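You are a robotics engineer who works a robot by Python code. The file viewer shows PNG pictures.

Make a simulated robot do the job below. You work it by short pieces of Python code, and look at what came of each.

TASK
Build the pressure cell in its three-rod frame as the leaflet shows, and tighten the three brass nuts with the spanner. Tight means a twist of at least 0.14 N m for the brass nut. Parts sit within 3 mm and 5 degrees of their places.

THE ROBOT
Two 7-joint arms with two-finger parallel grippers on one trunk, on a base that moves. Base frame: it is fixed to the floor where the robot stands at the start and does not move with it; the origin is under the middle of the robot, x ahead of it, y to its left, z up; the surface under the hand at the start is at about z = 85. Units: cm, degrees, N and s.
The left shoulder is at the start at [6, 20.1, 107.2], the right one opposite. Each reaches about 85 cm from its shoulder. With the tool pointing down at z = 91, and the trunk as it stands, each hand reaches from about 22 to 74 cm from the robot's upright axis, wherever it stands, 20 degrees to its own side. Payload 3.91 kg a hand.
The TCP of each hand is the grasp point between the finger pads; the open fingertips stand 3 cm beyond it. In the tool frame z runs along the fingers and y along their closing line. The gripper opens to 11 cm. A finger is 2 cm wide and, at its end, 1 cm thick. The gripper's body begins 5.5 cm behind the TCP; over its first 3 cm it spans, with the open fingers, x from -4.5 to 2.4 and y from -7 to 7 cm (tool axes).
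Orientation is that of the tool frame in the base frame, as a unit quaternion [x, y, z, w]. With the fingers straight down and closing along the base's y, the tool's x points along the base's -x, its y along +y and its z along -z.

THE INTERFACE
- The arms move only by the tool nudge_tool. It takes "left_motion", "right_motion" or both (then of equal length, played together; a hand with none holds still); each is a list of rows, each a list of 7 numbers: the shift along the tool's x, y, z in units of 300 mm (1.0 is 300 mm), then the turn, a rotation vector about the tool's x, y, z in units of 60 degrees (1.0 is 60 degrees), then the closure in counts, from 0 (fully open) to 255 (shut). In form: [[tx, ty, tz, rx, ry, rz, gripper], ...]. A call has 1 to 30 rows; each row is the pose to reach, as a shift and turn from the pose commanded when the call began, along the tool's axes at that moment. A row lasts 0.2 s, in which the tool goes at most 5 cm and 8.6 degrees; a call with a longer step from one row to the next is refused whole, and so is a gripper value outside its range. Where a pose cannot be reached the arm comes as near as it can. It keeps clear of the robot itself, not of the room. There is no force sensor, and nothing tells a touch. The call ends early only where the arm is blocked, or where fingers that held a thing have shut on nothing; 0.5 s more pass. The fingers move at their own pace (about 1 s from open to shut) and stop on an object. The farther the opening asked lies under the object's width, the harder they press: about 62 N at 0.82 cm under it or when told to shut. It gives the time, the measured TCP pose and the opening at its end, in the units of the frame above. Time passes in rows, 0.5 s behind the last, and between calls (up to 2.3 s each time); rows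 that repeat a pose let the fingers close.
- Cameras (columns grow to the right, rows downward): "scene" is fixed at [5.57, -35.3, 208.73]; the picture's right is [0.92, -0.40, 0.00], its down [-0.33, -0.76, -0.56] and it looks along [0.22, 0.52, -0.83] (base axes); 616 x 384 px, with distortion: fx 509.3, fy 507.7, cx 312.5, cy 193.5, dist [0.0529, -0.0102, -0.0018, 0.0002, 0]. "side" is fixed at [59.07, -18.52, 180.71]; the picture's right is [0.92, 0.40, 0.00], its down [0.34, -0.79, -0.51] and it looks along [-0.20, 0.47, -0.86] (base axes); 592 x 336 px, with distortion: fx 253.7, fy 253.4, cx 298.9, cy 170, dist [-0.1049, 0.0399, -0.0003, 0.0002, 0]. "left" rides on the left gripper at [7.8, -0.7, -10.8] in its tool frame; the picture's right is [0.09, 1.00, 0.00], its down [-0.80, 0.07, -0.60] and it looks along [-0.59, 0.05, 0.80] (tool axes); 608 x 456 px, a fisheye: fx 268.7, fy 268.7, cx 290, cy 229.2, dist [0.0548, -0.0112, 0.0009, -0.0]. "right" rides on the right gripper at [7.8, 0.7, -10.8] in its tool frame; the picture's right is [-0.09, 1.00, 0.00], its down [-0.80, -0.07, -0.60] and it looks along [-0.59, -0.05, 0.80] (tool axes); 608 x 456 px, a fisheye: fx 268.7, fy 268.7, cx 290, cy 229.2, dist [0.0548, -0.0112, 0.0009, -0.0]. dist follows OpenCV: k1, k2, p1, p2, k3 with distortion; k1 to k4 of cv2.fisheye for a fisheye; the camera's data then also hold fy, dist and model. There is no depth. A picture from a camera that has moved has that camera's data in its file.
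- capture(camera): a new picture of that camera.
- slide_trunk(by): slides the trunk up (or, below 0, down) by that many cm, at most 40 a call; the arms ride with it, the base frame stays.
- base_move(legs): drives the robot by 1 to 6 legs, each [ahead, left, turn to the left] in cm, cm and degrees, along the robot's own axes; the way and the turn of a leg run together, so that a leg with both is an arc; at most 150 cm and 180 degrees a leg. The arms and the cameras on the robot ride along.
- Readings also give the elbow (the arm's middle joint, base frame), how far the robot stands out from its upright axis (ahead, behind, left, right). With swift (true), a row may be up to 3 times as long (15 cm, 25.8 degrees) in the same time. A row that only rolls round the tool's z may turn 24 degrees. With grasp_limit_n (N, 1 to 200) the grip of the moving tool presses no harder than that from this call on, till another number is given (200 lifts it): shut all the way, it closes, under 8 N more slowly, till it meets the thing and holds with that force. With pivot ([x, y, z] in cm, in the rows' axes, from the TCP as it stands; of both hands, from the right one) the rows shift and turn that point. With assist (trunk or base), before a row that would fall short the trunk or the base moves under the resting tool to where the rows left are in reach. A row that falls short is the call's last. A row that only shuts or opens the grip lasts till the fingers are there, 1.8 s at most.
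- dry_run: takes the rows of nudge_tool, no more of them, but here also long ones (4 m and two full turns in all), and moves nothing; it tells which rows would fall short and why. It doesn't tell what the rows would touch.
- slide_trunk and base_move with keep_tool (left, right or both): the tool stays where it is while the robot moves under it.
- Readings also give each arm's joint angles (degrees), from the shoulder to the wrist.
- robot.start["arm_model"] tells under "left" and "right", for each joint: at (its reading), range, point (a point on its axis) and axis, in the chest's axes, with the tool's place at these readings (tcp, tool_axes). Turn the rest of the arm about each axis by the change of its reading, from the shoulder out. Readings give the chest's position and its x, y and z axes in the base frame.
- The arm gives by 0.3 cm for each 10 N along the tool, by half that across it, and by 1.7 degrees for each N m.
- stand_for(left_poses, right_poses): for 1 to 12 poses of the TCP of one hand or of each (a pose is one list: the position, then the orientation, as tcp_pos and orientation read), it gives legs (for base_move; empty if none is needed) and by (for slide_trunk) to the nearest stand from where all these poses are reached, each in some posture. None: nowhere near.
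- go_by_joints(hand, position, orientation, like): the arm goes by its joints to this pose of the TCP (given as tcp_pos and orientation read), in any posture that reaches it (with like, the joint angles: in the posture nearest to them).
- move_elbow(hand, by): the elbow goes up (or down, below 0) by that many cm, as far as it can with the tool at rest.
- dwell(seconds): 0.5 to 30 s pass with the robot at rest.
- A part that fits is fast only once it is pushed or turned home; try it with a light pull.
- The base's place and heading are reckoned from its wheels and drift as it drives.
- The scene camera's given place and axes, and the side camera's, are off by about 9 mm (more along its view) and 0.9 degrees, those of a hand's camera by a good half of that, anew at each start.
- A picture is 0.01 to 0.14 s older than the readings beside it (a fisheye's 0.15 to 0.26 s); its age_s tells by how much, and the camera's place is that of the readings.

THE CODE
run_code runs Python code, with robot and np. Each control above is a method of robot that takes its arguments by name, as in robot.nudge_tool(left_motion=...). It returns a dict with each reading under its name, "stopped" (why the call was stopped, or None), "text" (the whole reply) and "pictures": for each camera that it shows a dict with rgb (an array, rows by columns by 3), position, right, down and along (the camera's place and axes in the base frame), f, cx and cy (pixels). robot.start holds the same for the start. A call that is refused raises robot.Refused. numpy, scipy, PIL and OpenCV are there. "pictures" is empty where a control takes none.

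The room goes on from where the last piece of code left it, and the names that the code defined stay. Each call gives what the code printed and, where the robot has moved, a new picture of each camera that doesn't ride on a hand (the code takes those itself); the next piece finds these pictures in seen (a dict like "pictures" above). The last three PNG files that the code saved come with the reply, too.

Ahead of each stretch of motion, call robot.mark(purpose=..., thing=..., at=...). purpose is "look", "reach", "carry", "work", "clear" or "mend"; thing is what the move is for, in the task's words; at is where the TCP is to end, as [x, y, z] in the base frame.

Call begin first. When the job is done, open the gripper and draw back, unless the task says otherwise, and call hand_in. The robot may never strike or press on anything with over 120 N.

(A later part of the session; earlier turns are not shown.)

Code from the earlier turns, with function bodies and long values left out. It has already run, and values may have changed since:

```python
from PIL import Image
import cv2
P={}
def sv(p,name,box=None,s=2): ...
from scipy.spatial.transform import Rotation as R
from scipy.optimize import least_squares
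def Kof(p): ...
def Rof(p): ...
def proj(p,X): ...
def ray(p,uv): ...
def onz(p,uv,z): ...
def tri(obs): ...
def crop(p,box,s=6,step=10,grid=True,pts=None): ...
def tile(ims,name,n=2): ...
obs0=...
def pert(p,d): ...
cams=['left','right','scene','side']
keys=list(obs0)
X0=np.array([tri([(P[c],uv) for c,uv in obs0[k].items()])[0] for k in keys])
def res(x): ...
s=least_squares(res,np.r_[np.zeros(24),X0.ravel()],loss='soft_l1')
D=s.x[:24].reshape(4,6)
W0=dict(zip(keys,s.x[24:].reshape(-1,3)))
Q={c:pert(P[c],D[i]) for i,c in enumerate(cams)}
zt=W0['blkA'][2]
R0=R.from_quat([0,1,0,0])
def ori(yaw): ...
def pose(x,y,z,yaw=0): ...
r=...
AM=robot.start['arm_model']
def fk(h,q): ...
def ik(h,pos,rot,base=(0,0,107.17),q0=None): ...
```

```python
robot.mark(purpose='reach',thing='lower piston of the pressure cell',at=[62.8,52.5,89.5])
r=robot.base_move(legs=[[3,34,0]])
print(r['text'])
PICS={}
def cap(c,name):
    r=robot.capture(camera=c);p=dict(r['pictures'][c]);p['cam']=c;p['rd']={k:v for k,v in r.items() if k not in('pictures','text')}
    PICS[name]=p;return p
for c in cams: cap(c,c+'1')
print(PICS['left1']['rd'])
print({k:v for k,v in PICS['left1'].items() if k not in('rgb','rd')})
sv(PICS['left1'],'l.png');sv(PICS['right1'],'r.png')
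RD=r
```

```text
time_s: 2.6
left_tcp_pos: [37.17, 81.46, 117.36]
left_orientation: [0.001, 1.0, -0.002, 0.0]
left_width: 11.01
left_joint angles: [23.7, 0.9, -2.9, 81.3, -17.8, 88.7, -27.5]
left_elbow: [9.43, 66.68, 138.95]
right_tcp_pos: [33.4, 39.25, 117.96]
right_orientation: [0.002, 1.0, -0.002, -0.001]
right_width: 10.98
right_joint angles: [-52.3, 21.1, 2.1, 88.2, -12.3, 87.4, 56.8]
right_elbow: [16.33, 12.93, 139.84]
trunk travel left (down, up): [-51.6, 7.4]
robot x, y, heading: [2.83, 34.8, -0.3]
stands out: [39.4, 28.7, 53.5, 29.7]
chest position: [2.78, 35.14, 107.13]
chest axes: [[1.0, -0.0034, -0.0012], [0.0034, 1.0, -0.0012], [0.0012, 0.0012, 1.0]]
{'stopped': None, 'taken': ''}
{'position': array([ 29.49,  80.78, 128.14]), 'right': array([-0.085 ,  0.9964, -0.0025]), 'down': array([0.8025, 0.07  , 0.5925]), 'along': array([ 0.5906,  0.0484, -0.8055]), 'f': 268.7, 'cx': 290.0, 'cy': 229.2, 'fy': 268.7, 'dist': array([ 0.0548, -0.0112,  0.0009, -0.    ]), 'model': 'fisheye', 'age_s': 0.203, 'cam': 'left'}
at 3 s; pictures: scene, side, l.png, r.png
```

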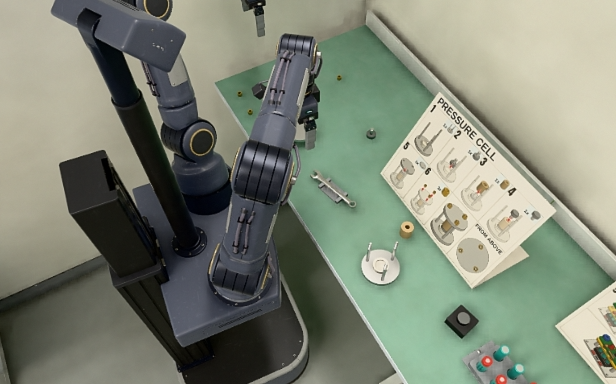

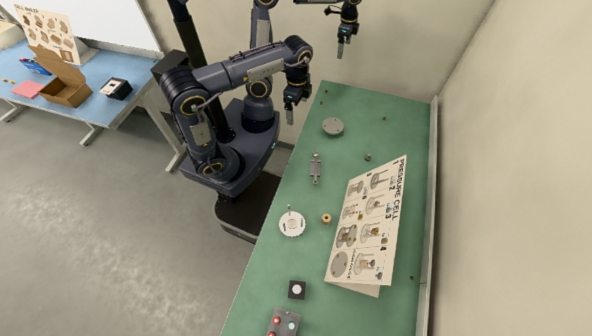

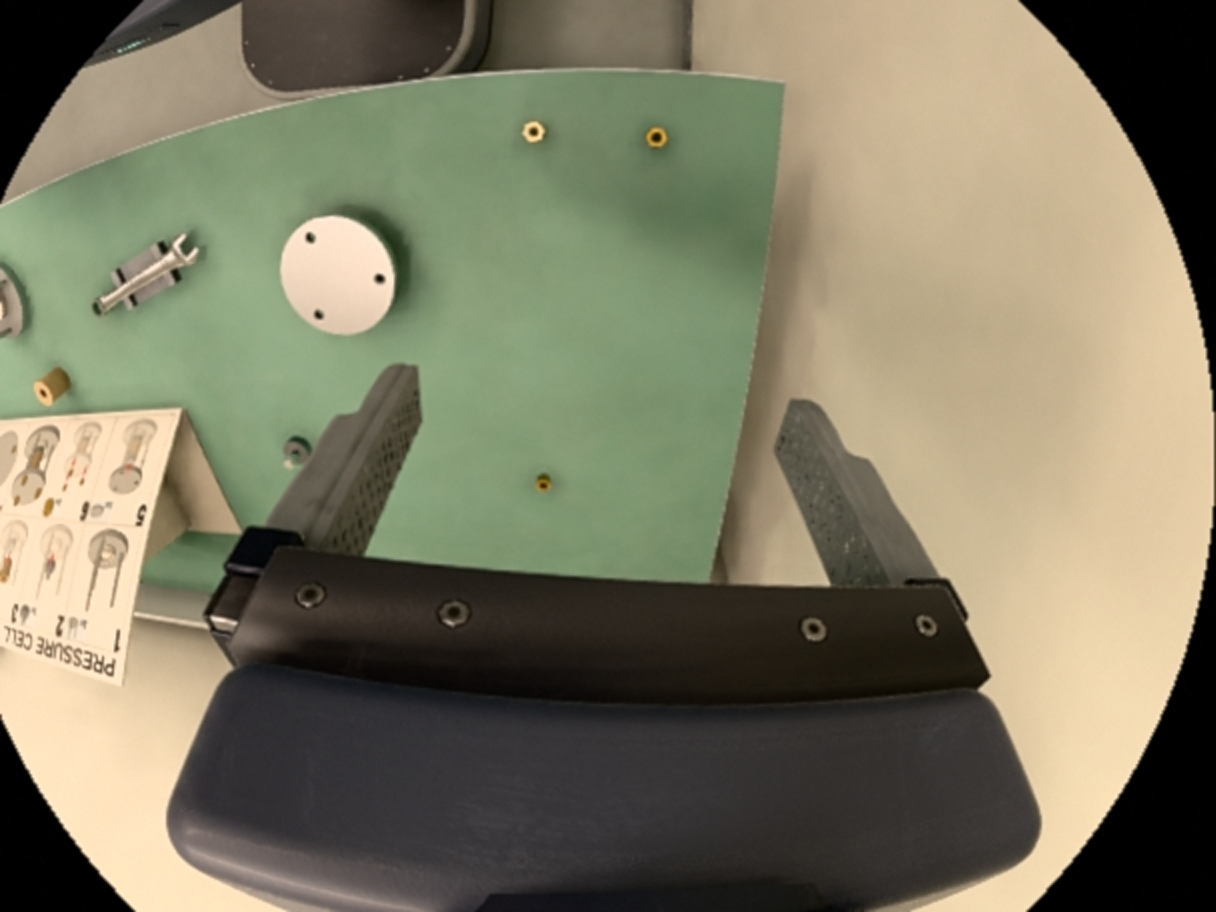

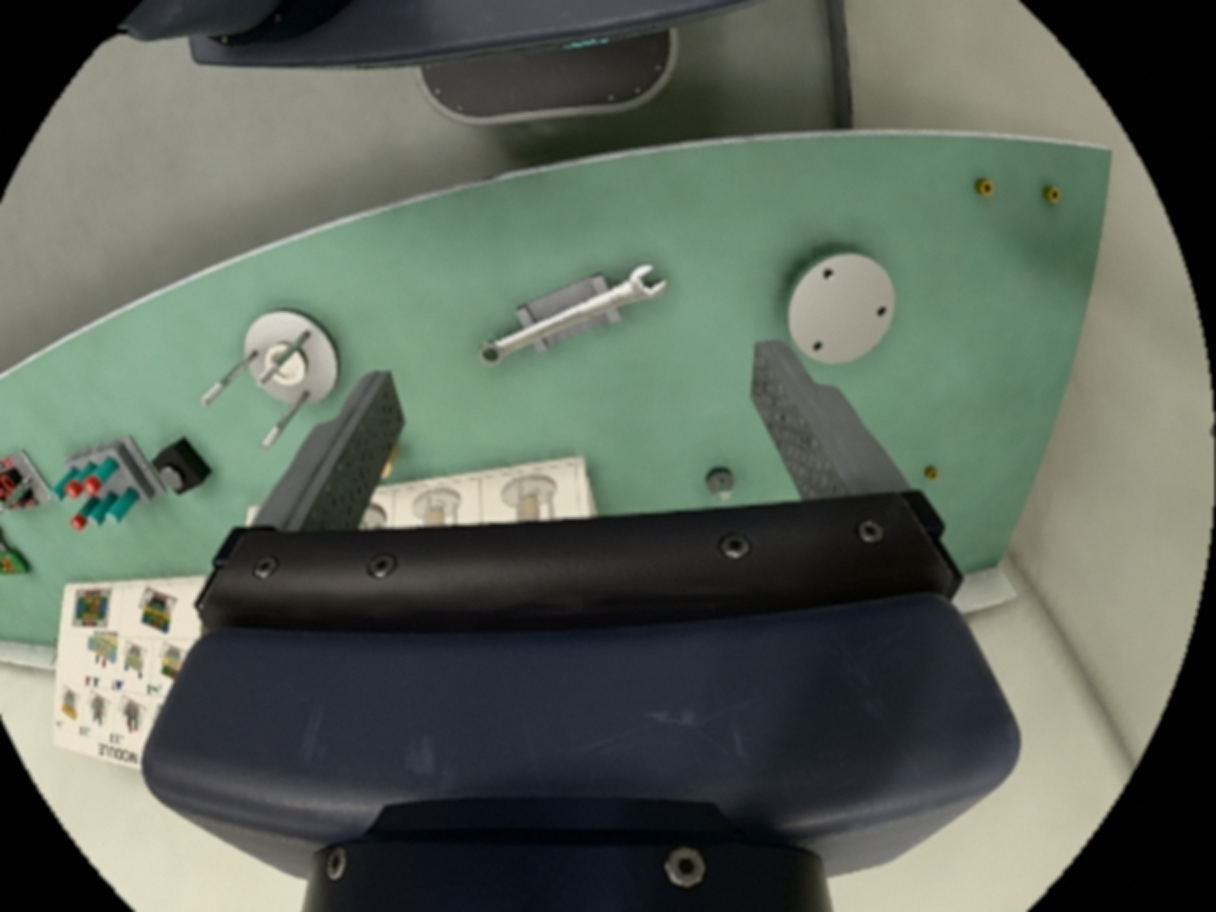

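```python
L=PICS['left1'];Rr=PICS['right1']
tile([crop(L,(140,170,230,285),7),crop(L,(378,185,468,300),7)],'a.png')
tile([crop(Rr,(125,170,215,285),7),crop(Rr,(365,155,455,270),7)],'b.png')
tile([crop(L,(255,54,279,78),16,5),crop(L,(316,57,340,81),16,5),crop(L,(260,229,284,253),16,5),crop(Rr,(480,82,504,106),16,5),crop(Rr,(514,85,538,109),16,5),crop(Rr,(453,224,477,248),16,5)],'c.png',3)
```

```text
at 3 s; pictures: a.png, b.png, c.png
```

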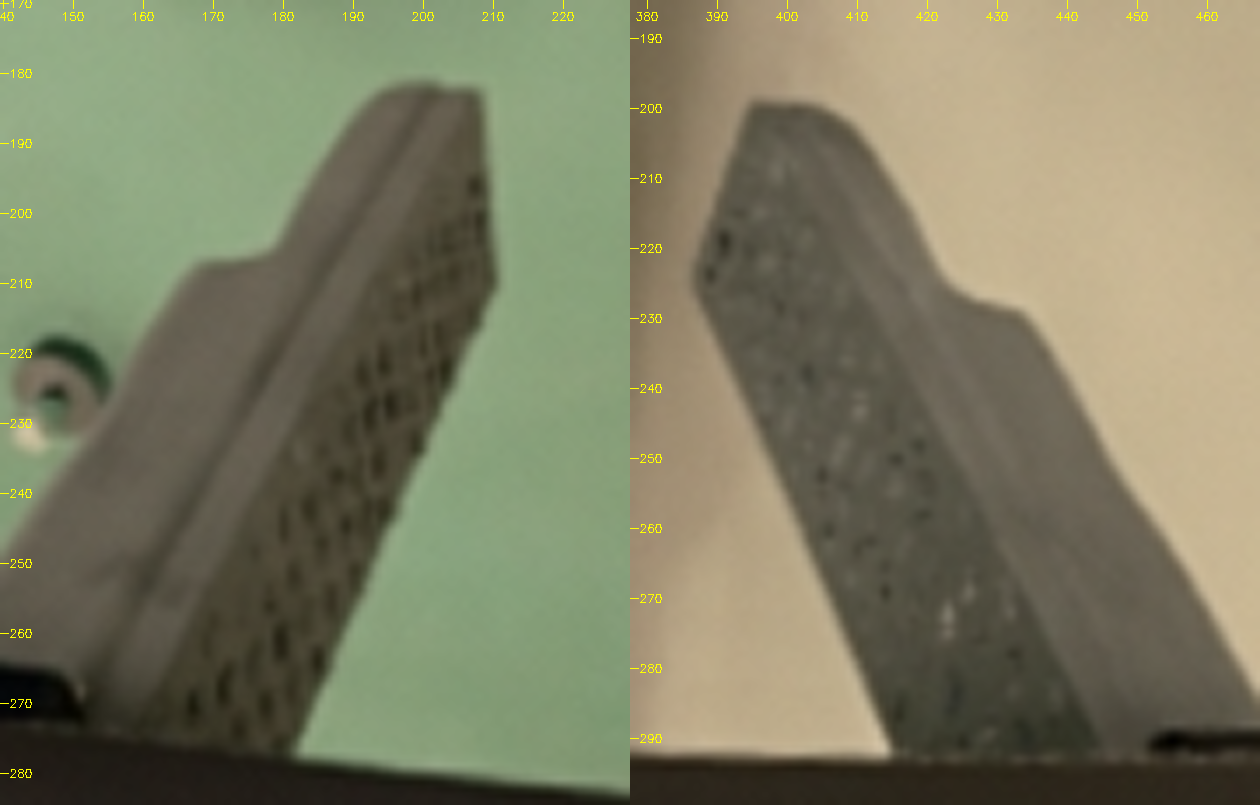

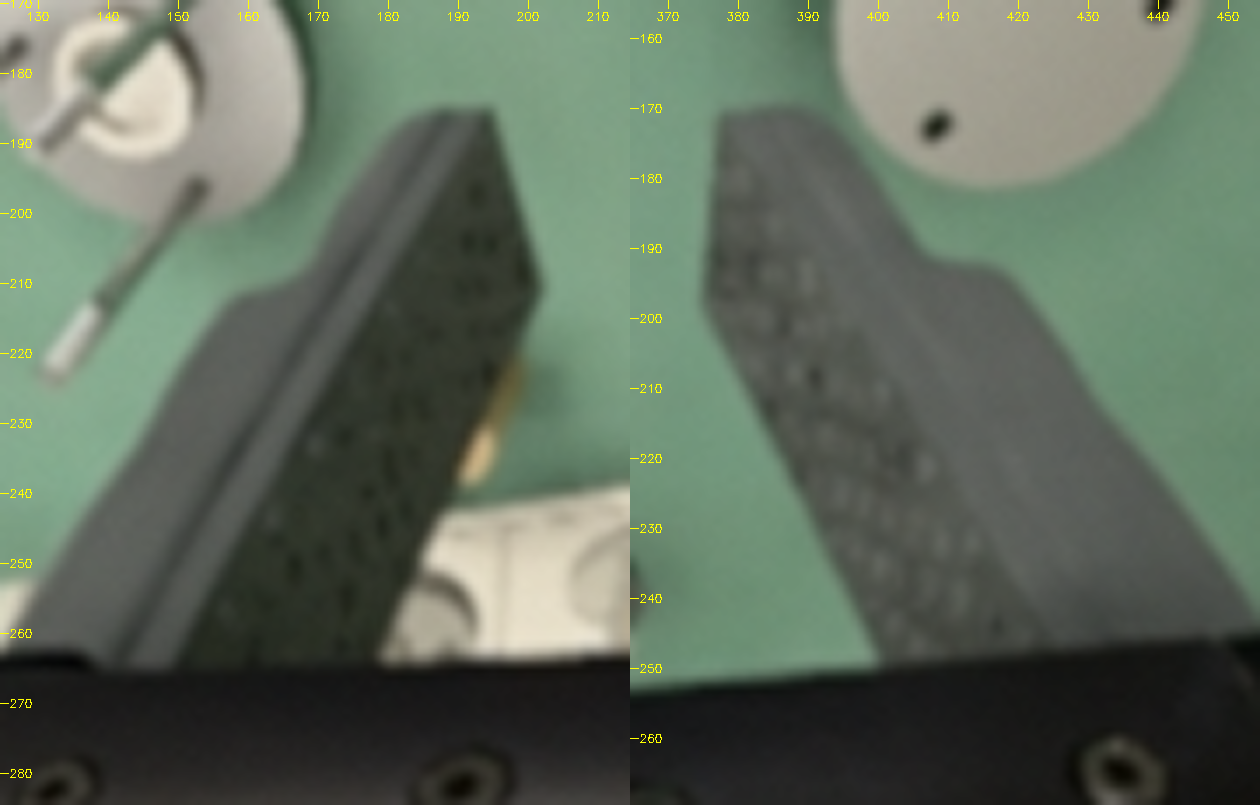

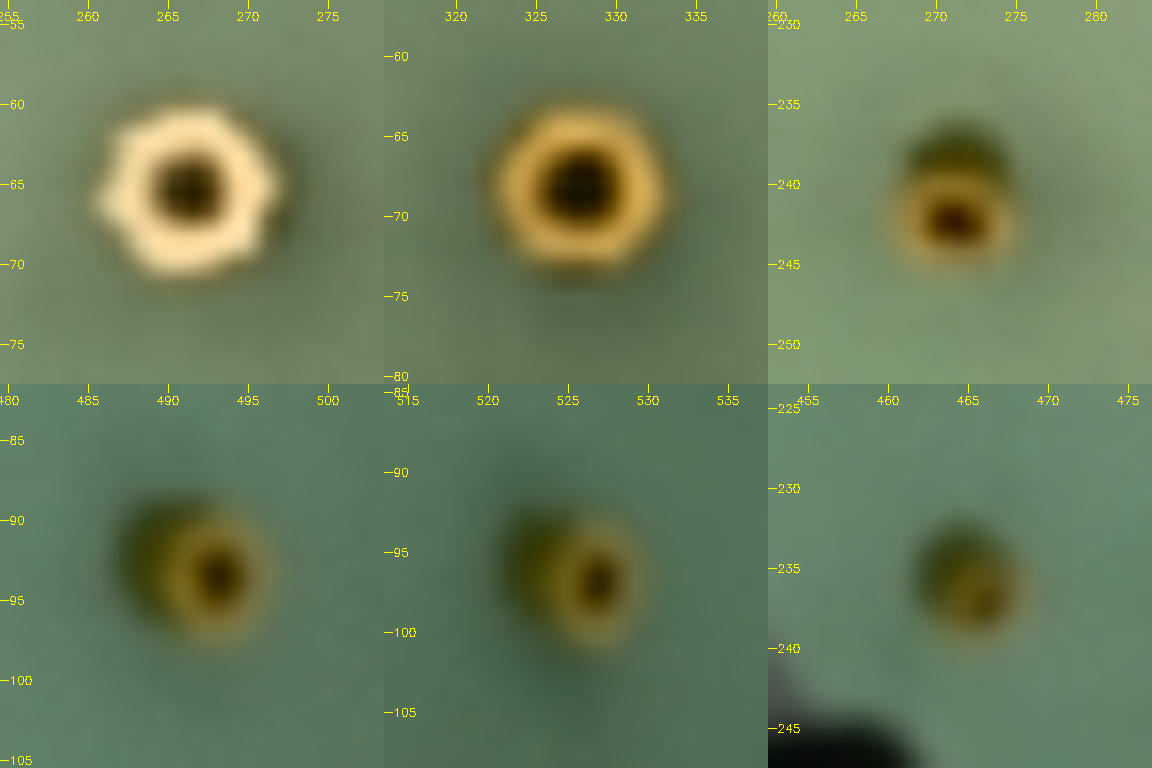

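```python
def T_(Rm,t):
    T=np.eye(4);T[:3,:3]=Rm.as_matrix() if isinstance(Rm,R) else Rm;T[:3,3]=t;return T
def Tinv(T): return T_(T[:3,:3].T,-T[:3,:3].T@T[:3,3])
def dT(d): return T_(R.from_rotvec(np.radians(d[3:6])),d[:3])
def Tvec(T): return np.r_[T[:3,3],np.degrees(R.from_matrix(T[:3,:3]).as_rotvec())]
def app(T,X): return np.asarray(X,float)@T[:3,:3].T+T[:3,3]
def nommount(h):
    s=1 if h=='left' else -1;a=np.radians(5*s);f=np.radians(36.5)
    rt=np.array([np.sin(a),np.cos(a),0]);al=np.array([-np.sin(f)*np.cos(a),np.sin(f)*np.sin(a),np.cos(f)])
    return T_(np.array([rt,np.cross(al,rt),al]).T,[7.77,-0.68*s,-10.82])
NM={h:nommount(h) for h in('left','right')}
def camT(p): return T_(R.from_matrix(Rof(p).T),p['position'])
def withT(p,T):
    q=dict(p);q['right'],q['down'],q['along']=T[:3,:3].T;q['position']=T[:3,3];return q
def rdT(r,h): return T_(R.from_quat(r[h+'_orientation']),r[h+'_tcp_pos'])
for c in cams: PICS[c+'0']=dict(P[c],cam=c)
for h in NM:
    for n,r in ((h+'0',robot.start),(h+'1',RD)):
        PICS[n]['Trd']=rdT(r,h);PICS[n]['w']=r[h+'_width']
        print(n,Tvec(Tinv(rdT(r,h))@camT(PICS[n])@Tinv(NM[h])).round(3))
def blob(p,uv,rad=3,dark=True,ch=None):
    a=np.asarray(p['rgb'],float);g=a.mean(2) if ch is None else a[...,ch]
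    u,v=uv
    for it in range(5):
        s=5;n=int(rad*s);yy,xx=np.mgrid[-n:n+1,-n:n+1]/s
        w=cv2.remap(g.astype(np.float32),(u+xx).astype(np.float32),(v+yy).astype(np.float32),cv2.INTER_CUBIC)
        if not dark:w=-w
        rr=np.hypot(xx,yy);m=rr<=rad
        hi=np.percentile(w[m&(rr>rad*.7)],40);lo=w[m].min()
        k=np.clip((lo+.65*(hi-lo))-w,0,.3*(hi-lo))*m
        u+=(k*xx).sum()/k.sum();v+=(k*yy).sum()/k.sum()
    return (round(float(u),2),round(float(v),2))
SC={'left':[blob(L,u,4) for u in [(155.2,297.3),(227,306),(406.5,314.5),(463,312.3)]],'right':[blob(Rr,u,4) for u in [(132.5,282.3),(190.7,281.8),(367.3,272.5),(434.7,265)]]}
print(SC)
tile([crop(L,(10,105,110,210),6),crop(L,(130,95,230,200),6),crop(Rr,(70,150,175,255),6),crop(Rr,(235,110,340,215),6)],'a.png')
tile([crop(p,(int(u)-12,int(v)-12,int(u)+12,int(v)+12),12,5,pts=[(u,v)]) for p,h in((L,'left'),(Rr,'right')) for u,v in SC[h]],'b.png',4)
tile([crop(PICS['scene1'],(350,215,425,290),8),crop(PICS['scene1'],(295,150,370,225),8),crop(Rr,(340,222,380,262),12),crop(Rr,(385,115,460,190),8)],'c.png')
```

```text
left0 [ 0.02   0.069  0.04   0.042  0.091 -0.063]
left1 [-0.063 -0.046  0.062 -0.072  0.149  0.007]
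right0 [-0.017 -0.118 -0.1   -0.018 -0.105  0.067]
right1 [-0.106 -0.17  -0.209 -0.066  0.049  0.06 ]
{'left': [(154.57, 296.56), (226.47, 305.64), (406.39, 313.82), (462.95, 312.06)], 'right': [(131.99, 282.53), (190.25, 281.93), (367.02, 271.93), (434.66, 264.86)]}
at 3 s; pictures: a.png, b.png, c.png
```

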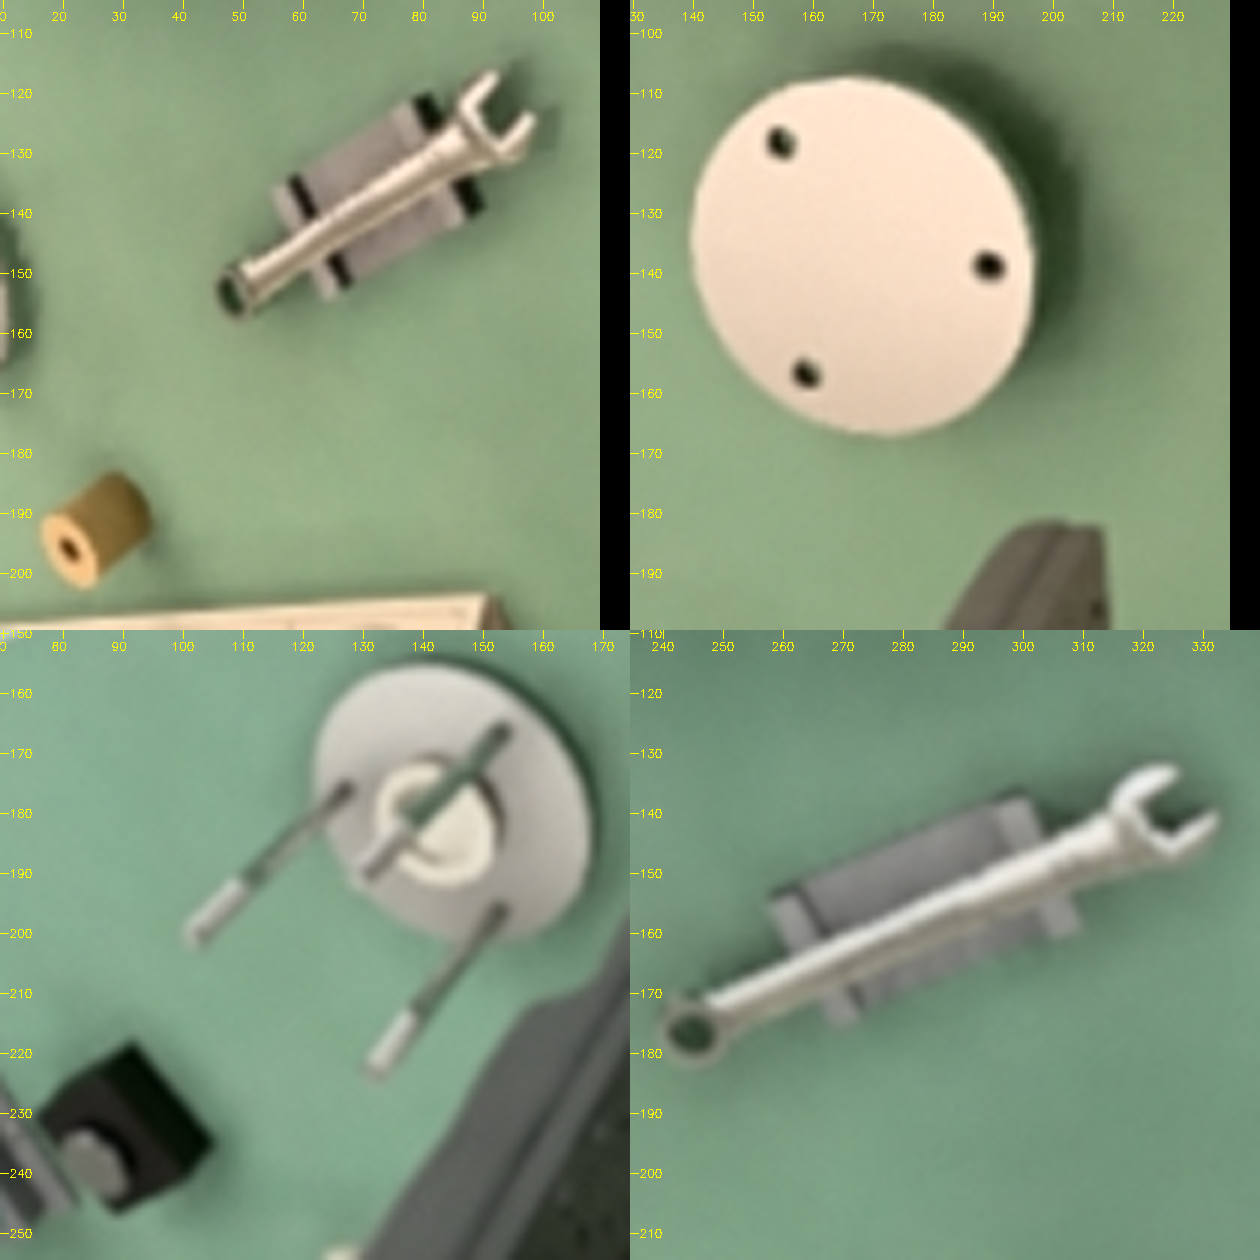

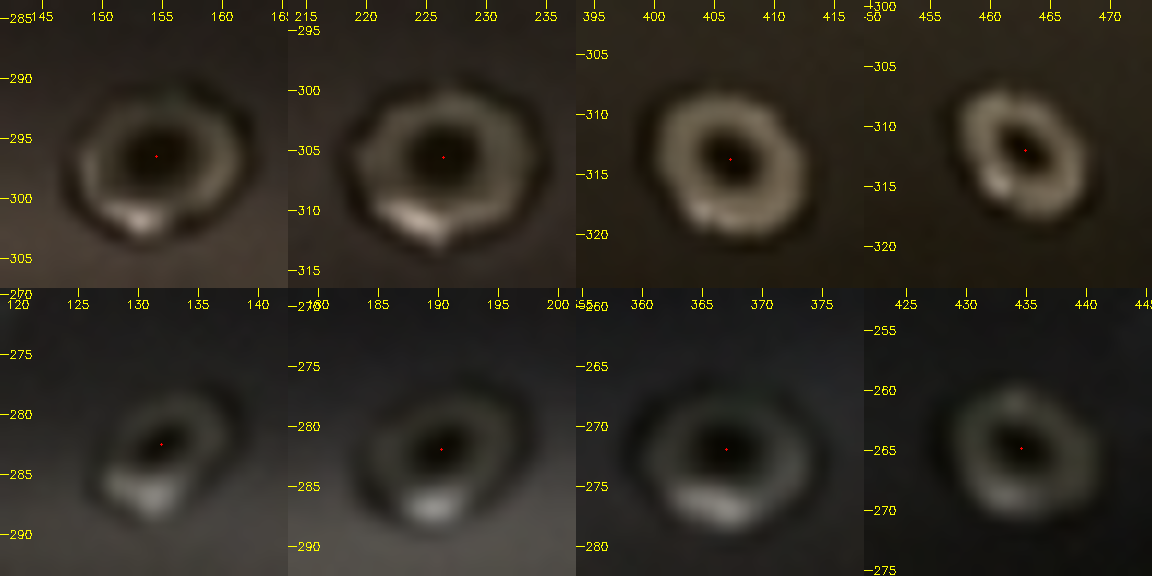

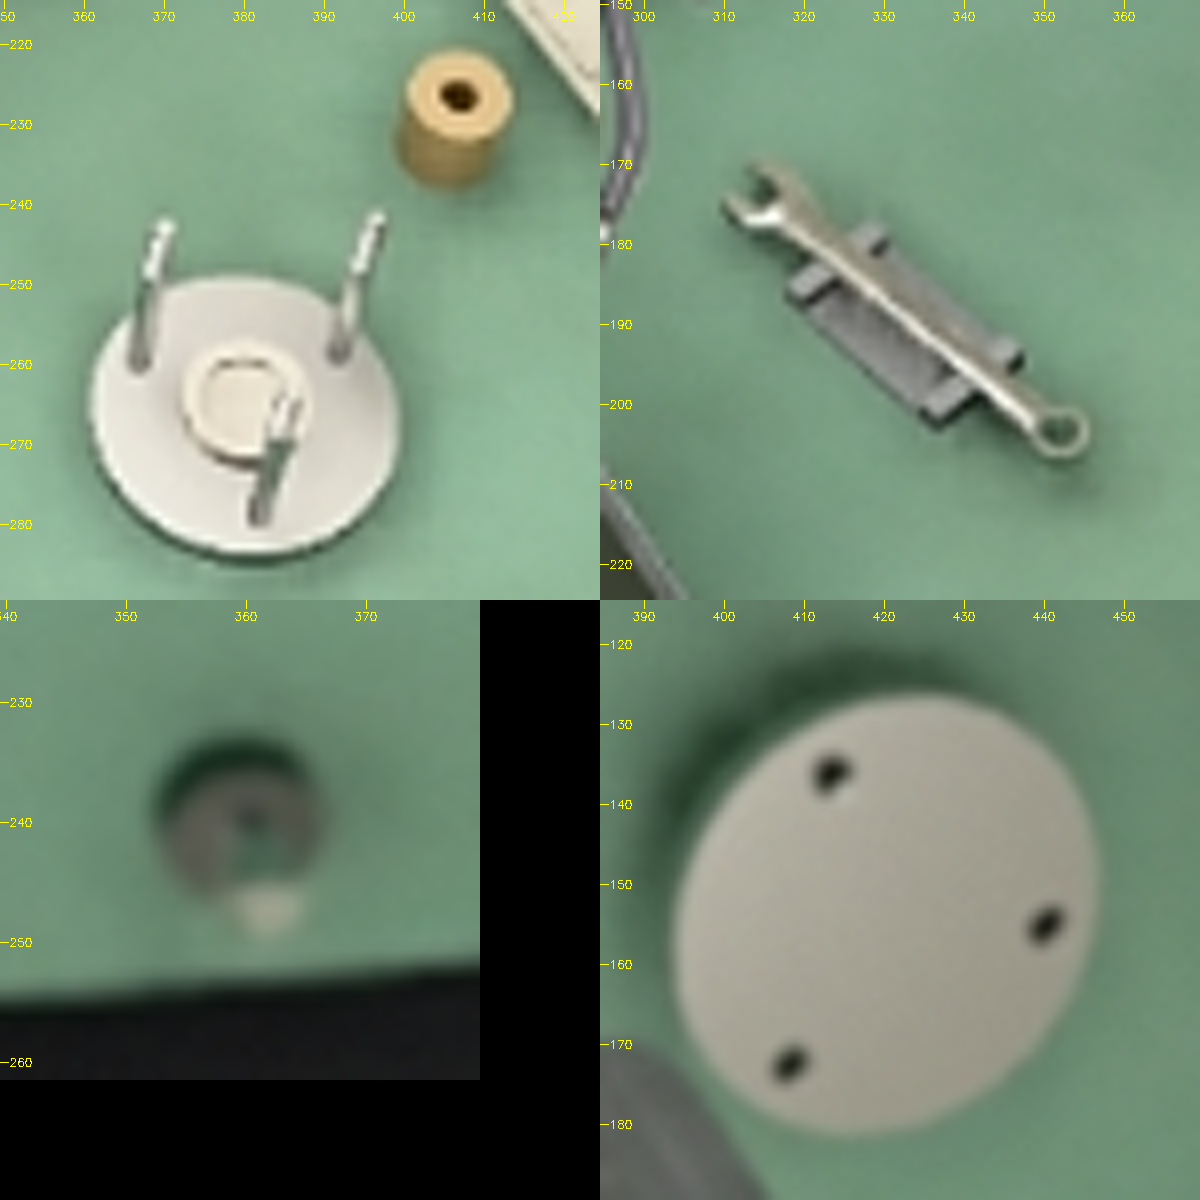

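```python
OBS={k:{c+'0':uv for c,uv in o.items()} for k,o in obs0.items()}
def add(pic,**kw):
    for k,uv in kw.items(): OBS.setdefault(k,{})[pic]=uv
add('left1',cell=(21.2,196),hA=(154.7,118.2),hB=(189.3,138.8),hC=(159,156.8),N1=(266.3,65.5),N2=(327.8,68.3),N3=(271.2,242.3),ring=(48.5,153),LPtop=(144,232))
add('right1',hA=(413.5,136.3),hB=(440.2,155.2),hC=(408.3,172.5),N1=(493.1,93.5),N2=(526.9,96.9),N3=(466,237.2),ring=(244.9,176.7),LPtop=(361.8,247.2),R1t=(102.2,200.4),R2t=(131.4,189.5),R3t=(132.4,222.4),R1b=(127,176.2),R2b=(153.2,166.5),R3b=(152.8,196.4),blkA=(91.8,217.6),blkC=(89,247.3))
add('scene0',R2t=(370,243.2),R1t=(385.6,264.6),R2b=(366.8,259.8),ring=(352,203.2))
for k in ['cell','hA','hB','hC','N1','N2','N3']:
    for n,uv in OBS[k].items():
        if n[:4]!='side' and not(k=='N3' and n[:5]=='right'):
            b=blob(PICS[n],uv,3.5 if k[0]!='N' else 2.6)
            if np.hypot(b[0]-uv[0],b[1]-uv[1])<1: OBS[k][n]=b
PAD={'left':[((1,-1),(208.7,182.2)),((-1,-1),(210.9,210.3)),((1,1),(394.9,198.8)),((-1,1),(386.3,225.6))],
     'right':[((1,-1),(195.1,185.1)),((-1,-1),(202.5,211.2)),((1,1),(377.2,170.6)),((-1,1),(374.6,198.5))]}
PADE={'left':[((-1,-1),(181.8,277.6)),((-1,1),(415.2,292.8))],'right':[((-1,-1),(178.8,263.8)),((-1,1),(400.5,249.3)),((1,-1),(150,264.5))]}
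def Tmean(Ts,w=None):
    w=np.ones(len(Ts)) if w is None else np.array(w,float)
    return T_(R.from_matrix([T[:3,:3] for T in Ts]).mean(w),np.average([T[:3,3] for T in Ts],0,w))
def T0of(p):
    h=p['cam'];Ts=[p['Trd'],camT(p)@Tinv(NM[h])];w=[1,1]
    if 'Tcmd' in p and WCMD>0: Ts.append(p['Tcmd']);w.append(WCMD)
    return Tmean(Ts,w)
WCMD=0
V={}
def mount(h,V_=None): return dT((V_ or V)['m_'+h])@NM[h]
def toolT(n,V_=None):
    V_=V_ or V;p=PICS[n]
    if 'T0' not in p: p['T0']=T0of(p)
    T=p['T0']@dT(V_.get('p_'+n,np.zeros(6)))
    if n in('left0','right0'): e=V_['ep'];T=dT([e[0],e[1],0,0,0,e[2]])@T
    return T
def C(n,V_=None):
    V_=V_ or V;p=PICS[n];c=p['cam']
    if c in NM: return withT(p,toolT(n,V_)@mount(c,V_))
    return withT(p,camT(p)@dT(V_['f_'+c]))
def Ct(n,V_=None):
    p=PICS[n];return withT(p,mount(p['cam'],V_))
EXTRA=[]
GROUPS=[['hA','hB','hC'],['N1','N2','N3'],['R1t','R2t','R3t'],['R1b','R2b','R3b']]
SIG={}
def allres(V_,rep=False):
    r=[];bypic={}
    for k,o in OBS.items():
        for n,uv in o.items(): bypic.setdefault(n,[]).append((k,uv))
    for n,l in bypic.items():
        e=proj(C(n,V_),[V_[k] for k,_ in l])-np.array([uv for _,uv in l])
        sg=np.array([SIG.get((k,n),.2 if k[0] in 'hNc' and n[:4]!='side' else .45) for k,_ in l])
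        r+=list((e/sg[:,None]).ravel())
        if rep: print(n,{k:ee.round(1).tolist() for (k,_),ee in zip(l,e) if np.abs(ee).max()>.7},'rms',e.std().round(2), V_.get('p_'+n,np.zeros(1)).round(2))
    for h in NM:
        c=Ct(h+'1',V_);hw,zt,xo,yo=V_['pad']
        e=proj(c,[(a*hw+xo,b*yo,zt) for (a,b),_ in PAD[h]])-np.array([uv for _,uv in PAD[h]]);r+=list(e.ravel()/.4)
        e2=[]
        for (a,b),uv in PADE[h]:
            d=ray(c,uv)[0];X=c['position']+d*(b*yo-c['position'][1])/d[1];e2.append(X[0]-a*hw-xo)
        r+=list(np.array(e2)/.05)
        sx,sz,y1,y2=V_['scr'];e3=proj(c,[(sx,y,sz) for y in(-y2,-y1,y1,y2)])-np.array(SC[h]);r+=list(e3.ravel()/.2)
        d=Tvec(Tinv(NM[h])@mount(h,V_));r+=list(d/np.array([.3,.3,.45,.33,.33,.33]))
        if rep: print(h,'pad',e.round(1).tolist(),np.round(e2,2),'scr',e3.round(1).tolist(),'mount',d.round(2))
    r+=list((V_['pad']-[1,3,0,5.5])/[.04,.05,.02,.015])
    for c in('scene','side'): r+=list(V_['f_'+c]/[.8,.8,1,.7,.7,.7])
    r+=list(V_['ep']/[1,1,1])
    for k in V_:
        if k[:2]=='p_': r+=list(V_[k]/PSIG)
    for g in GROUPS: r+=[(V_[g[0]][2]-V_[k][2])/.02 for k in g[1:]]
    for f in EXTRA: r+=list(f(V_))
    return np.array(r)
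PSIG=np.array([.06,.06,.06,.07,.07,.07])
def solve(rep=True):
    for k,o in OBS.items():
        for n in o:
            if PICS[n]['cam'] in NM: V.setdefault('p_'+n,np.zeros(6))
        if k not in V: V[k]=tri([(C(n),uv) for n,uv in o.items()])[0]
    ks=list(V);sz=np.cumsum([0]+[len(V[k]) for k in ks])
    un=lambda x:{k:x[sz[i]:sz[i+1]] for i,k in enumerate(ks)}
    s=least_squares(lambda x:allres(un(x)),np.concatenate([V[k] for k in ks]),loss='soft_l1',f_scale=1.5,max_nfev=25)
    V.update(un(s.x))
    if rep: allres(V,True)
    return s
V.update(m_left=np.zeros(6),m_right=np.zeros(6),f_scene=np.zeros(6),f_side=np.zeros(6),ep=np.zeros(3),pad=np.array([1,3,0,5.5]),scr=np.array([2.4,-6.5,2.4,4.5]))
import time;t=time.time();s=solve();print(time.time()-t)
for k in V:
    if k[:2]!='p_':print(k,V[k].round(2))
```

```text
left0 {} rms 0.22 [-0.02  0.01  0.02  0.02 -0.   -0.04]
right0 {} rms 0.24 [ 0.02 -0.04  0.   -0.01 -0.04 -0.01]
scene0 {'R1t': [0.4, -0.9]} rms 0.27 [0.]
side0 {'blkB': [-0.5, -1.3]} rms 0.31 [0.]
left1 {'N3': [0.7, -0.2]} rms 0.22 [-0.03  0.32 -0.06  0.06 -0.02 -0.06]
right1 {'R2t': [-1.0, 1.4], 'R3t': [-0.1, 0.8]} rms 0.37 [-0.2   0.37 -0.04  0.04 -0.   -0.11]
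left pad [[-0.2, 0.1], [-0.1, 0.0], [0.2, 0.2], [-0.2, -0.8]] [0.   0.03] scr [[-0.0, -0.1], [0.0, -0.1], [0.1, 0.1], [-0.1, 0.1]] mount [-0.56 -0.48 -0.03 -0.36 -0.54 -0.56]
right pad [[-0.3, -0.3], [0.1, -0.2], [0.0, -0.1], [-0.0, -0.1]] [ 0.03  0.07 -0.02] scr [[-0.0, -0.0], [0.0, -0.1], [0.0, 0.0], [0.0, 0.1]] mount [ 0.11  0.38 -0.37 -0.26  0.5  -0.04]
5.798454999923706
m_left [ 0.28 -0.72  0.22  0.73 -0.42 -0.13]
m_right [-0.15  0.21 -0.56 -0.35 -0.29 -0.33]
f_scene [-0.19  0.36 -0.05 -0.96 -0.23  0.35]
f_side [ 0.25 -0.29  0.86  0.17  0.26  0.29]
ep [-0.06  0.66 -0.24]
pad [ 0.96  2.89 -0.01  5.5 ]
scr [ 2.36 -6.38  2.48  4.52]
cell [55.31 17.23 88.42]
hA [39.18 59.58 88.63]
hB [42.55 65.25 88.62]
hC [45.8  59.48 88.63]
N1 [31.26 76.53 85.91]
N2 [30.81 85.48 85.9 ]
N3 [64.34 79.2  85.7 ]
ring [45.6  30.86 86.49]
R1t [42.65  7.14 95.28]
R2t [41.64 13.76 95.28]
R3t [47.73 11.34 95.28]
R1b [42.61  7.21 86.  ]
R2b [41.6 13.7 86. ]
R3b [47.8  11.33 86.  ]
LPtop [62.81 52.4  87.85]
UPtop [ 55.14 -10.43  88.33]
blkA [51.63 -8.68 84.91]
blkB [ 53.07 -13.75  87.7 ]
blkC [ 58.61 -12.32  87.3 ]
at 3 s; pictures: none, as the robot has not moved
```

```python
del OBS['R2t']['right1']; del OBS['blkB']
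def solve(rep=True):
    for k,o in OBS.items():
        for n in o:
            if PICS[n]['cam'] in NM: V.setdefault('p_'+n,np.zeros(6))
        if k not in V: V[k]=tri([(C(n),uv) for n,uv in o.items()])[0]
    ks=list(V);sz=np.cumsum([0]+[len(V[k]) for k in ks])
    un=lambda x:{k:x[sz[i]:sz[i+1]] for i,k in enumerate(ks)}
    x=np.concatenate([V[k] for k in ks]).astype(float)
    for it in range(4):
        f=allres(un(x));J=np.zeros((len(f),len(x)))
        for i in range(len(x)):
            y=x.copy();y[i]+=1e-4;J[:,i]=(allres(un(y))-f)/1e-4
        H=J.T@J+1e-6*np.eye(len(x));dx=np.linalg.solve(H,-J.T@f);x=x+dx
        if np.abs(dx).max()<.003:break
    V.update(un(x));global SD;SD=un(np.sqrt(np.diag(np.linalg.inv(H))))
    if rep: f=allres(V,True);print('chi',np.sqrt((f**2).sum()/(len(f)-len(x))).round(2))
del V['blkB']
solve()
for k in V:
    if k[:2]!='p_':print(k,V[k].round(2),SD[k].round(2))
```

```text
left0 {} rms 0.13 [-0.03  0.03  0.01  0.01 -0.03 -0.02]
right0 {} rms 0.2 [ 0.03 -0.02  0.03 -0.04 -0.03 -0.  ]
scene0 {'R1t': [0.4, -0.8]} rms 0.23 [0.]
side0 {} rms 0.14 [0.]
left1 {} rms 0.14 [ 0.01 -0.02 -0.03  0.03  0.01  0.01]
right1 {'R3t': [-0.3, 0.7]} rms 0.2 [-0.02  0.02 -0.01  0.05  0.   -0.02]
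left pad [[-0.2, 0.3], [-0.0, 0.2], [0.2, 0.2], [-0.1, -0.7]] [0.   0.02] scr [[0.0, -0.1], [0.0, -0.0], [0.0, 0.1], [-0.0, 0.1]] mount [-0.55 -0.54  0.07 -0.27 -0.6  -0.52]
right pad [[-0.2, -0.2], [0.2, -0.0], [0.2, -0.1], [0.1, -0.1]] [ 0.04  0.05 -0.02] scr [[0.0, 0.0], [0.0, -0.0], [-0.0, -0.0], [0.0, 0.1]] mount [ 0.11  0.31 -0.27 -0.2   0.45 -0.01]
chi 0.67
m_left [ 0.28 -0.72  0.34  0.77 -0.33 -0.07] [0.03 0.01 0.06 0.05 0.13 0.06]
m_right [-0.15  0.21 -0.43 -0.34 -0.23 -0.27] [0.03 0.01 0.07 0.05 0.11 0.05]
f_scene [-0.53  0.56 -0.34 -1.06 -0.12  0.5 ] [0.4  0.38 0.33 0.14 0.16 0.1 ]
f_side [-0.01  0.33  1.02  0.31  0.2   0.43] [0.51 0.47 0.34 0.24 0.27 0.19]
ep [-0.33  0.31 -0.33] [0.1  0.11 0.08]
pad [ 0.96  2.99 -0.    5.5 ] [0.01 0.05 0.02 0.01]
scr [ 2.38 -6.28  2.47  4.5 ] [0.06 0.07 0.02 0.04]
cell [55.08 16.83 88.18] [0.12 0.1  0.13]
hA [39.02 59.21 88.45] [0.09 0.06 0.11]
hB [42.4  64.87 88.45] [0.09 0.06 0.11]
hC [45.63 59.09 88.46] [0.1  0.06 0.11]
N1 [31.14 76.2  85.69] [0.09 0.06 0.13]
N2 [30.71 85.15 85.69] [0.09 0.08 0.13]
N3 [64.11 78.64 85.68] [0.14 0.08 0.13]
ring [45.33 30.46 86.36] [0.11 0.09 0.14]
R1t [42.33  6.72 95.15] [0.11 0.12 0.12]
R2t [41.37 13.3  95.16] [0.11 0.11 0.12]
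R3t [47.42 10.93 95.15] [0.11 0.12 0.12]
R1b [42.3   6.79 85.83] [0.12 0.12 0.14]
R2b [41.3  13.29 85.83] [0.11 0.11 0.14]
R3b [47.5  10.89 85.83] [0.12 0.12 0.14]
LPtop [62.59 51.94 87.71] [0.14 0.09 0.15]
UPtop [ 54.75 -10.86  88.21] [0.16 0.17 0.18]
blkA [51.27 -9.   84.75] [0.15 0.17 0.18]
blkC [ 58.24 -12.77  87.15] [0.16 0.17 0.17]
at 3 s; pictures: none, as the robot has not moved
```

```python
from scipy.spatial.transform import Slerp
CMD={h:toolT(h+'1') for h in NM};GR={h:0. for h in NM};LOG=[]
def cnt(w): return float(np.clip(255*(1-w/11.),0,255))
def TP(x,y,z,yaw): return T_(ori(yaw),[x,y,z])
def yawof(T): return np.degrees(np.arctan2(-T[1,0],-T[0,0]))
def show(T): return np.r_[T[:3,3],yawof(T),np.degrees(T[:2,2])].round(2).tolist()
def path(h,wps,n=None,w=None,vmax=4.6,amax=8.0,blend=6,wspan=(0,1),start=None,nmin=2):
    Ts=[CMD[h] if start is None else start]+list(wps)
    seg=[max(np.linalg.norm(b[:3,3]-a[:3,3]),np.linalg.norm(Tvec(Tinv(a)@b)[3:])*vmax/amax,1e-4) for a,b in zip(Ts,Ts[1:])]
    S=np.r_[0,np.cumsum(seg)];sl=Slerp(S,R.from_matrix([T[:3,:3] for T in Ts]));Pp=np.array([T[:3,3] for T in Ts])
    lin=lambda s:T_(sl(np.clip(s,0,S[-1])),[np.interp(s,S,Pp[:,i]) for i in range(3)])
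    def mix(a,b,t): return Tmean([a,b],[1-t+1e-12,t+1e-12])
    def at(s):
        for i in range(1,len(Ts)-1):
            b=min(blend,seg[i-1]*(.5 if i>1 else .7),seg[i]*(.5 if i<len(Ts)-2 else .7))
            if abs(s-S[i])<b:
                t=(s-S[i]+b)/(2*b);return mix(mix(lin(S[i]-b),Ts[i],t),mix(Ts[i],lin(S[i]+b),t),t)
        return lin(s)
    def prof(n):
        k=np.arange(n)+.5;v=np.minimum(1,np.minimum(k,n-k)/2.0);return np.cumsum(v)/v.sum()*S[-1]
    m=nmin
    while np.diff(np.r_[0,prof(m)]).max()>vmax:m+=1
    n=max(n or 0,m)
    g0=GR[h];g1=g0 if w is None else cnt(w)
    return [(at(s),g0+(g1-g0)*np.clip(((i+1)/n-wspan[0])/(wspan[1]-wspan[0]),0,1)) for i,s in enumerate(prof(n))]
def rows_of(h,seq):
    out=[]
    for T,g in seq:
        v=Tvec(Tinv(CMD[h])@T);out.append([float(a) for a in np.r_[v[:3]/30,v[3:]/60]]+[int(round(g))])
    return out
def report(r,hs):
    for h in hs:
        T=rdT(r,h);print(h,'cmd',show(CMD[h]),'rd',show(T),'d',(T[:3,3]-CMD[h][:3,3]).round(2),'w',r[h+'_width'],'q',r[h+'_joint angles'])
    print('t',r['time_s'],'stopped',r['stopped'],'chest',r['chest position'])
def play(quiet=False,**kw):
    global RD
    seqs={h:list(kw.pop(h)) for h in NM if h in kw};n=max(map(len,seqs.values()))
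    for s in seqs.values(): s+= [s[-1]]*(n-len(s))
    for i in range(0,n,30):
        r=robot.nudge_tool(**{h+'_motion':rows_of(h,s[i:i+30]) for h,s in seqs.items()},**kw);RD=r
        for h,s in seqs.items(): CMD[h],GR[h]=s[i:i+30][-1]
        LOG.append(({h:CMD[h].copy() for h in NM},{k:v for k,v in r.items() if k!='pictures'}))
        if r['stopped']: print(r['text']);report(r,seqs);raise RuntimeError('stopped')
    if not quiet: report(r,seqs)
    return r
def cap(c,name,k=3):
    ps=[robot.capture(camera=c)['pictures'][c] for i in range(k)];p=dict(ps[-1]);p['cam']=c
    p['rgb']=np.mean([q['rgb'] for q in ps],0)
    if c in NM: p['Trd']=rdT(RD,c);p['Tcmd']=CMD[c].copy();p['w']=RD[c+'_width'];p['q']=RD[c+'_joint angles']
    PICS[name]=p;return p
def dry(h,seq):
    st=max(1,int(np.ceil(len(seq)/30)));s=seq[::-1][::st][::-1]
    print(robot.dry_run(**{h+'_motion':rows_of(h,s)})['text'])
a=path('left',[TP(62.6,51.95,104,8.7),TP(62.6,51.95,93.5,8.7)],w=4.5)
b=path('right',[TP(54.75,-10.86,110,20),TP(54.75,-10.86,101,20)],w=5.5)
print(len(a),len(b))
a=path('left',[TP(62.6,51.95,104,8.7),TP(62.6,51.95,93.5,8.7)],w=4.5,n=len(b))
print(robot.dry_run(left_motion=rows_of('left',a),right_motion=rows_of('right',b))['text'])
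```

```text
14 16
every row is in reach
at 3 s; pictures: scene, side
```

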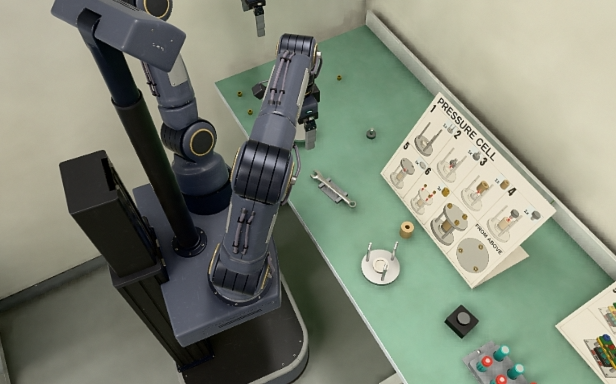

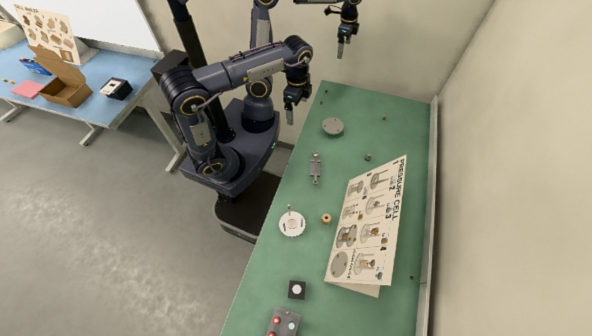

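```python
robot.mark(purpose='reach',thing='lower piston of the pressure cell',at=[62.6,51.95,89.3])
r=play(left=a,right=b)
cap('left','left2');cap('right','right2')
def preds(n,ks=None): 
    ks=ks or list(OBS);return dict(zip(ks,proj(C(n),[V[k] for k in ks])))
def full(n,name,pts=None):
    Image.fromarray(crop(PICS[n],(0,0,608,380),2,50,pts=list(preds(n).values()) if pts is None else pts)).save(name)
full('left2','l.png');full('right2','r.png')
```

```text
left cmd [62.6, 51.95, 93.5, 8.7, 0.0, 0.0] rd [62.74, 52.05, 93.56, 8.49, -0.03, 0.34] d [0.14 0.1  0.06] w 4.48 q [-3.3, 51.9, 4.2, 67.4, -25.9, 65.2, 26.6]
right cmd [54.75, -10.86, 101.0, 20.0, 0.0, 0.0] rd [54.81, -11.07, 101.11, 20.28, -0.02, 0.11] d [ 0.06 -0.21  0.11] w 5.46 q [12.8, 35.0, -17.4, 65.9, -8.4, 71.2, -44.7]
t 6.9 stopped None chest [3.06, 34.94, 107.21]
at 7 s; pictures: scene, side, l.png, r.png
```

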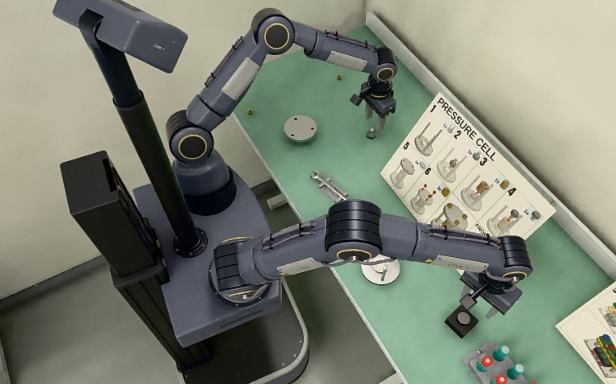

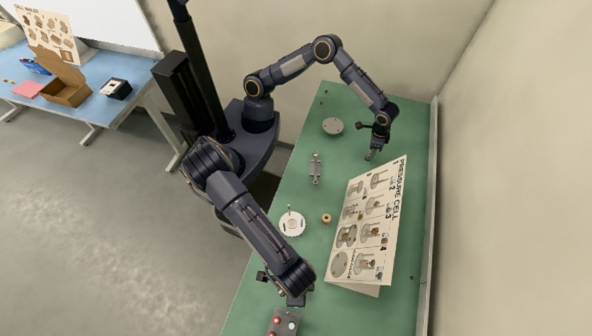

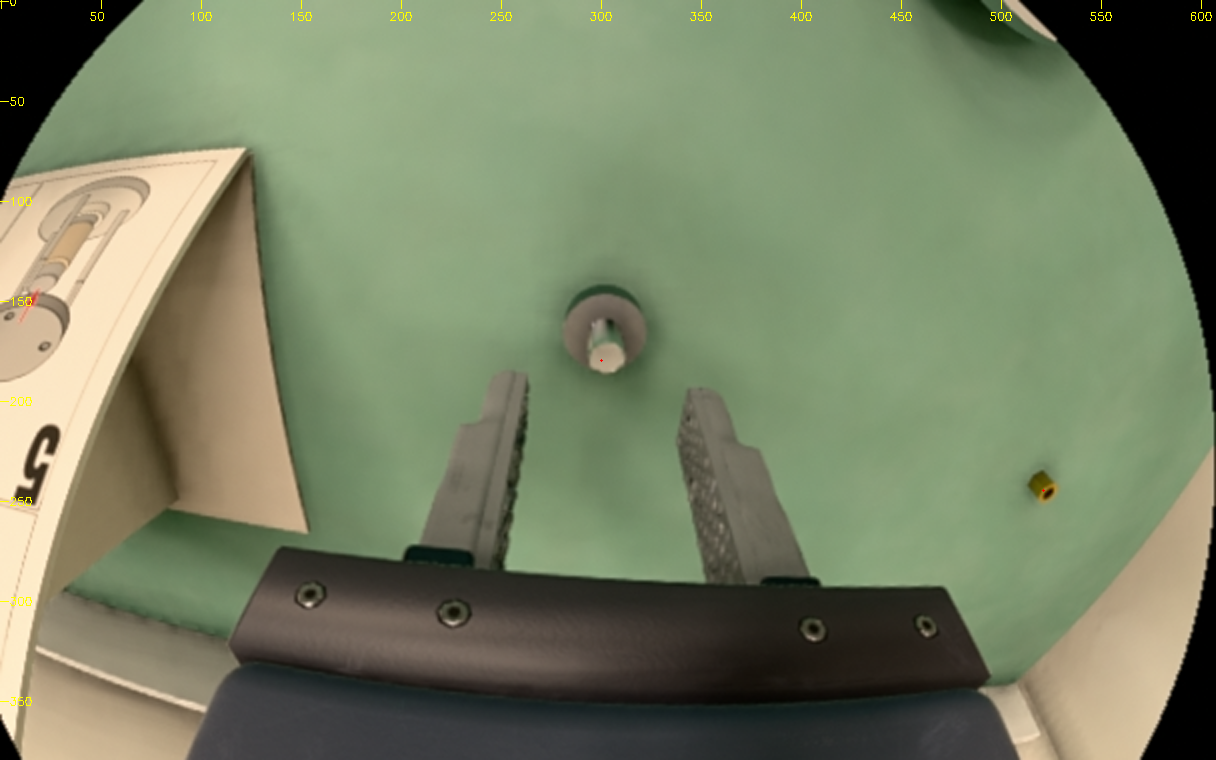

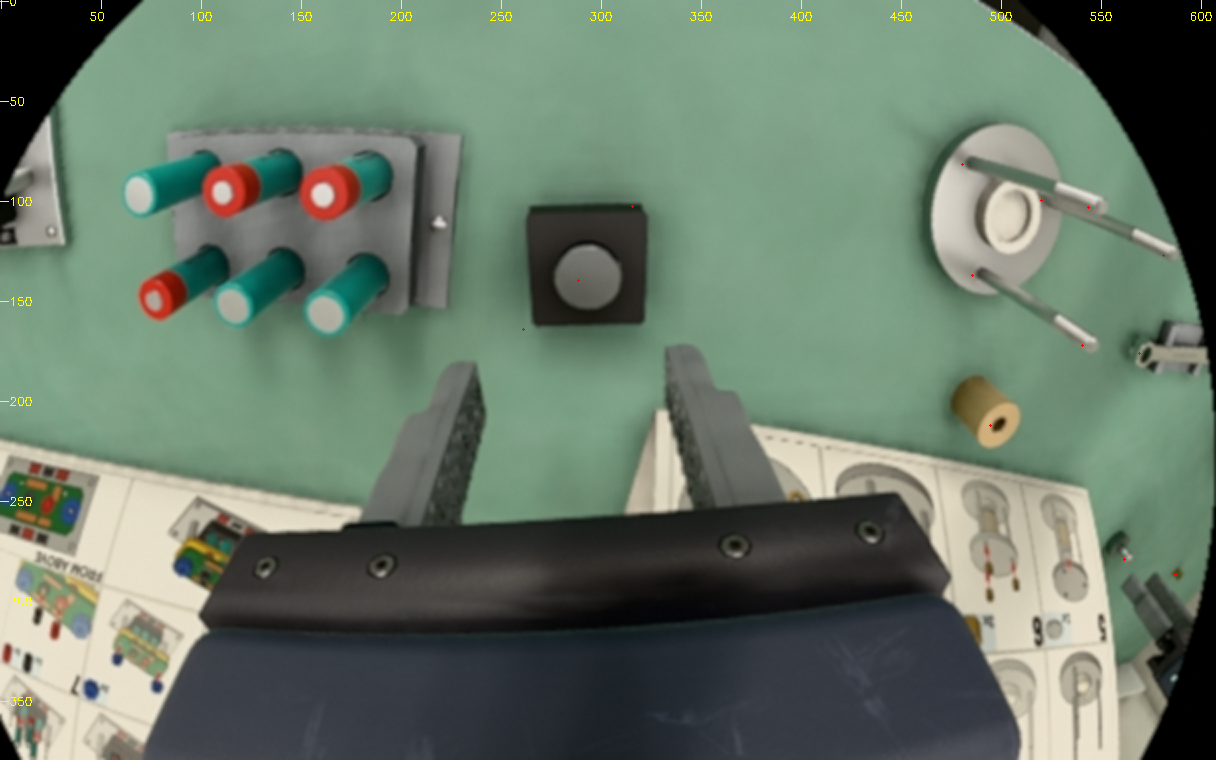

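```python
L=PICS['left2'];Rr=PICS['right2']
tile([crop(Rr,(455,55,600,230),7)],'a.png',1)
tile([crop(L,(275,138,329,192),10),crop(L,(505,228,535,258),18,5),crop(Rr,(258,98,328,168),8),crop(Rr,(545,258,599,312),10)],'b.png')
```

```text
at 7 s; pictures: a.png, b.png
```

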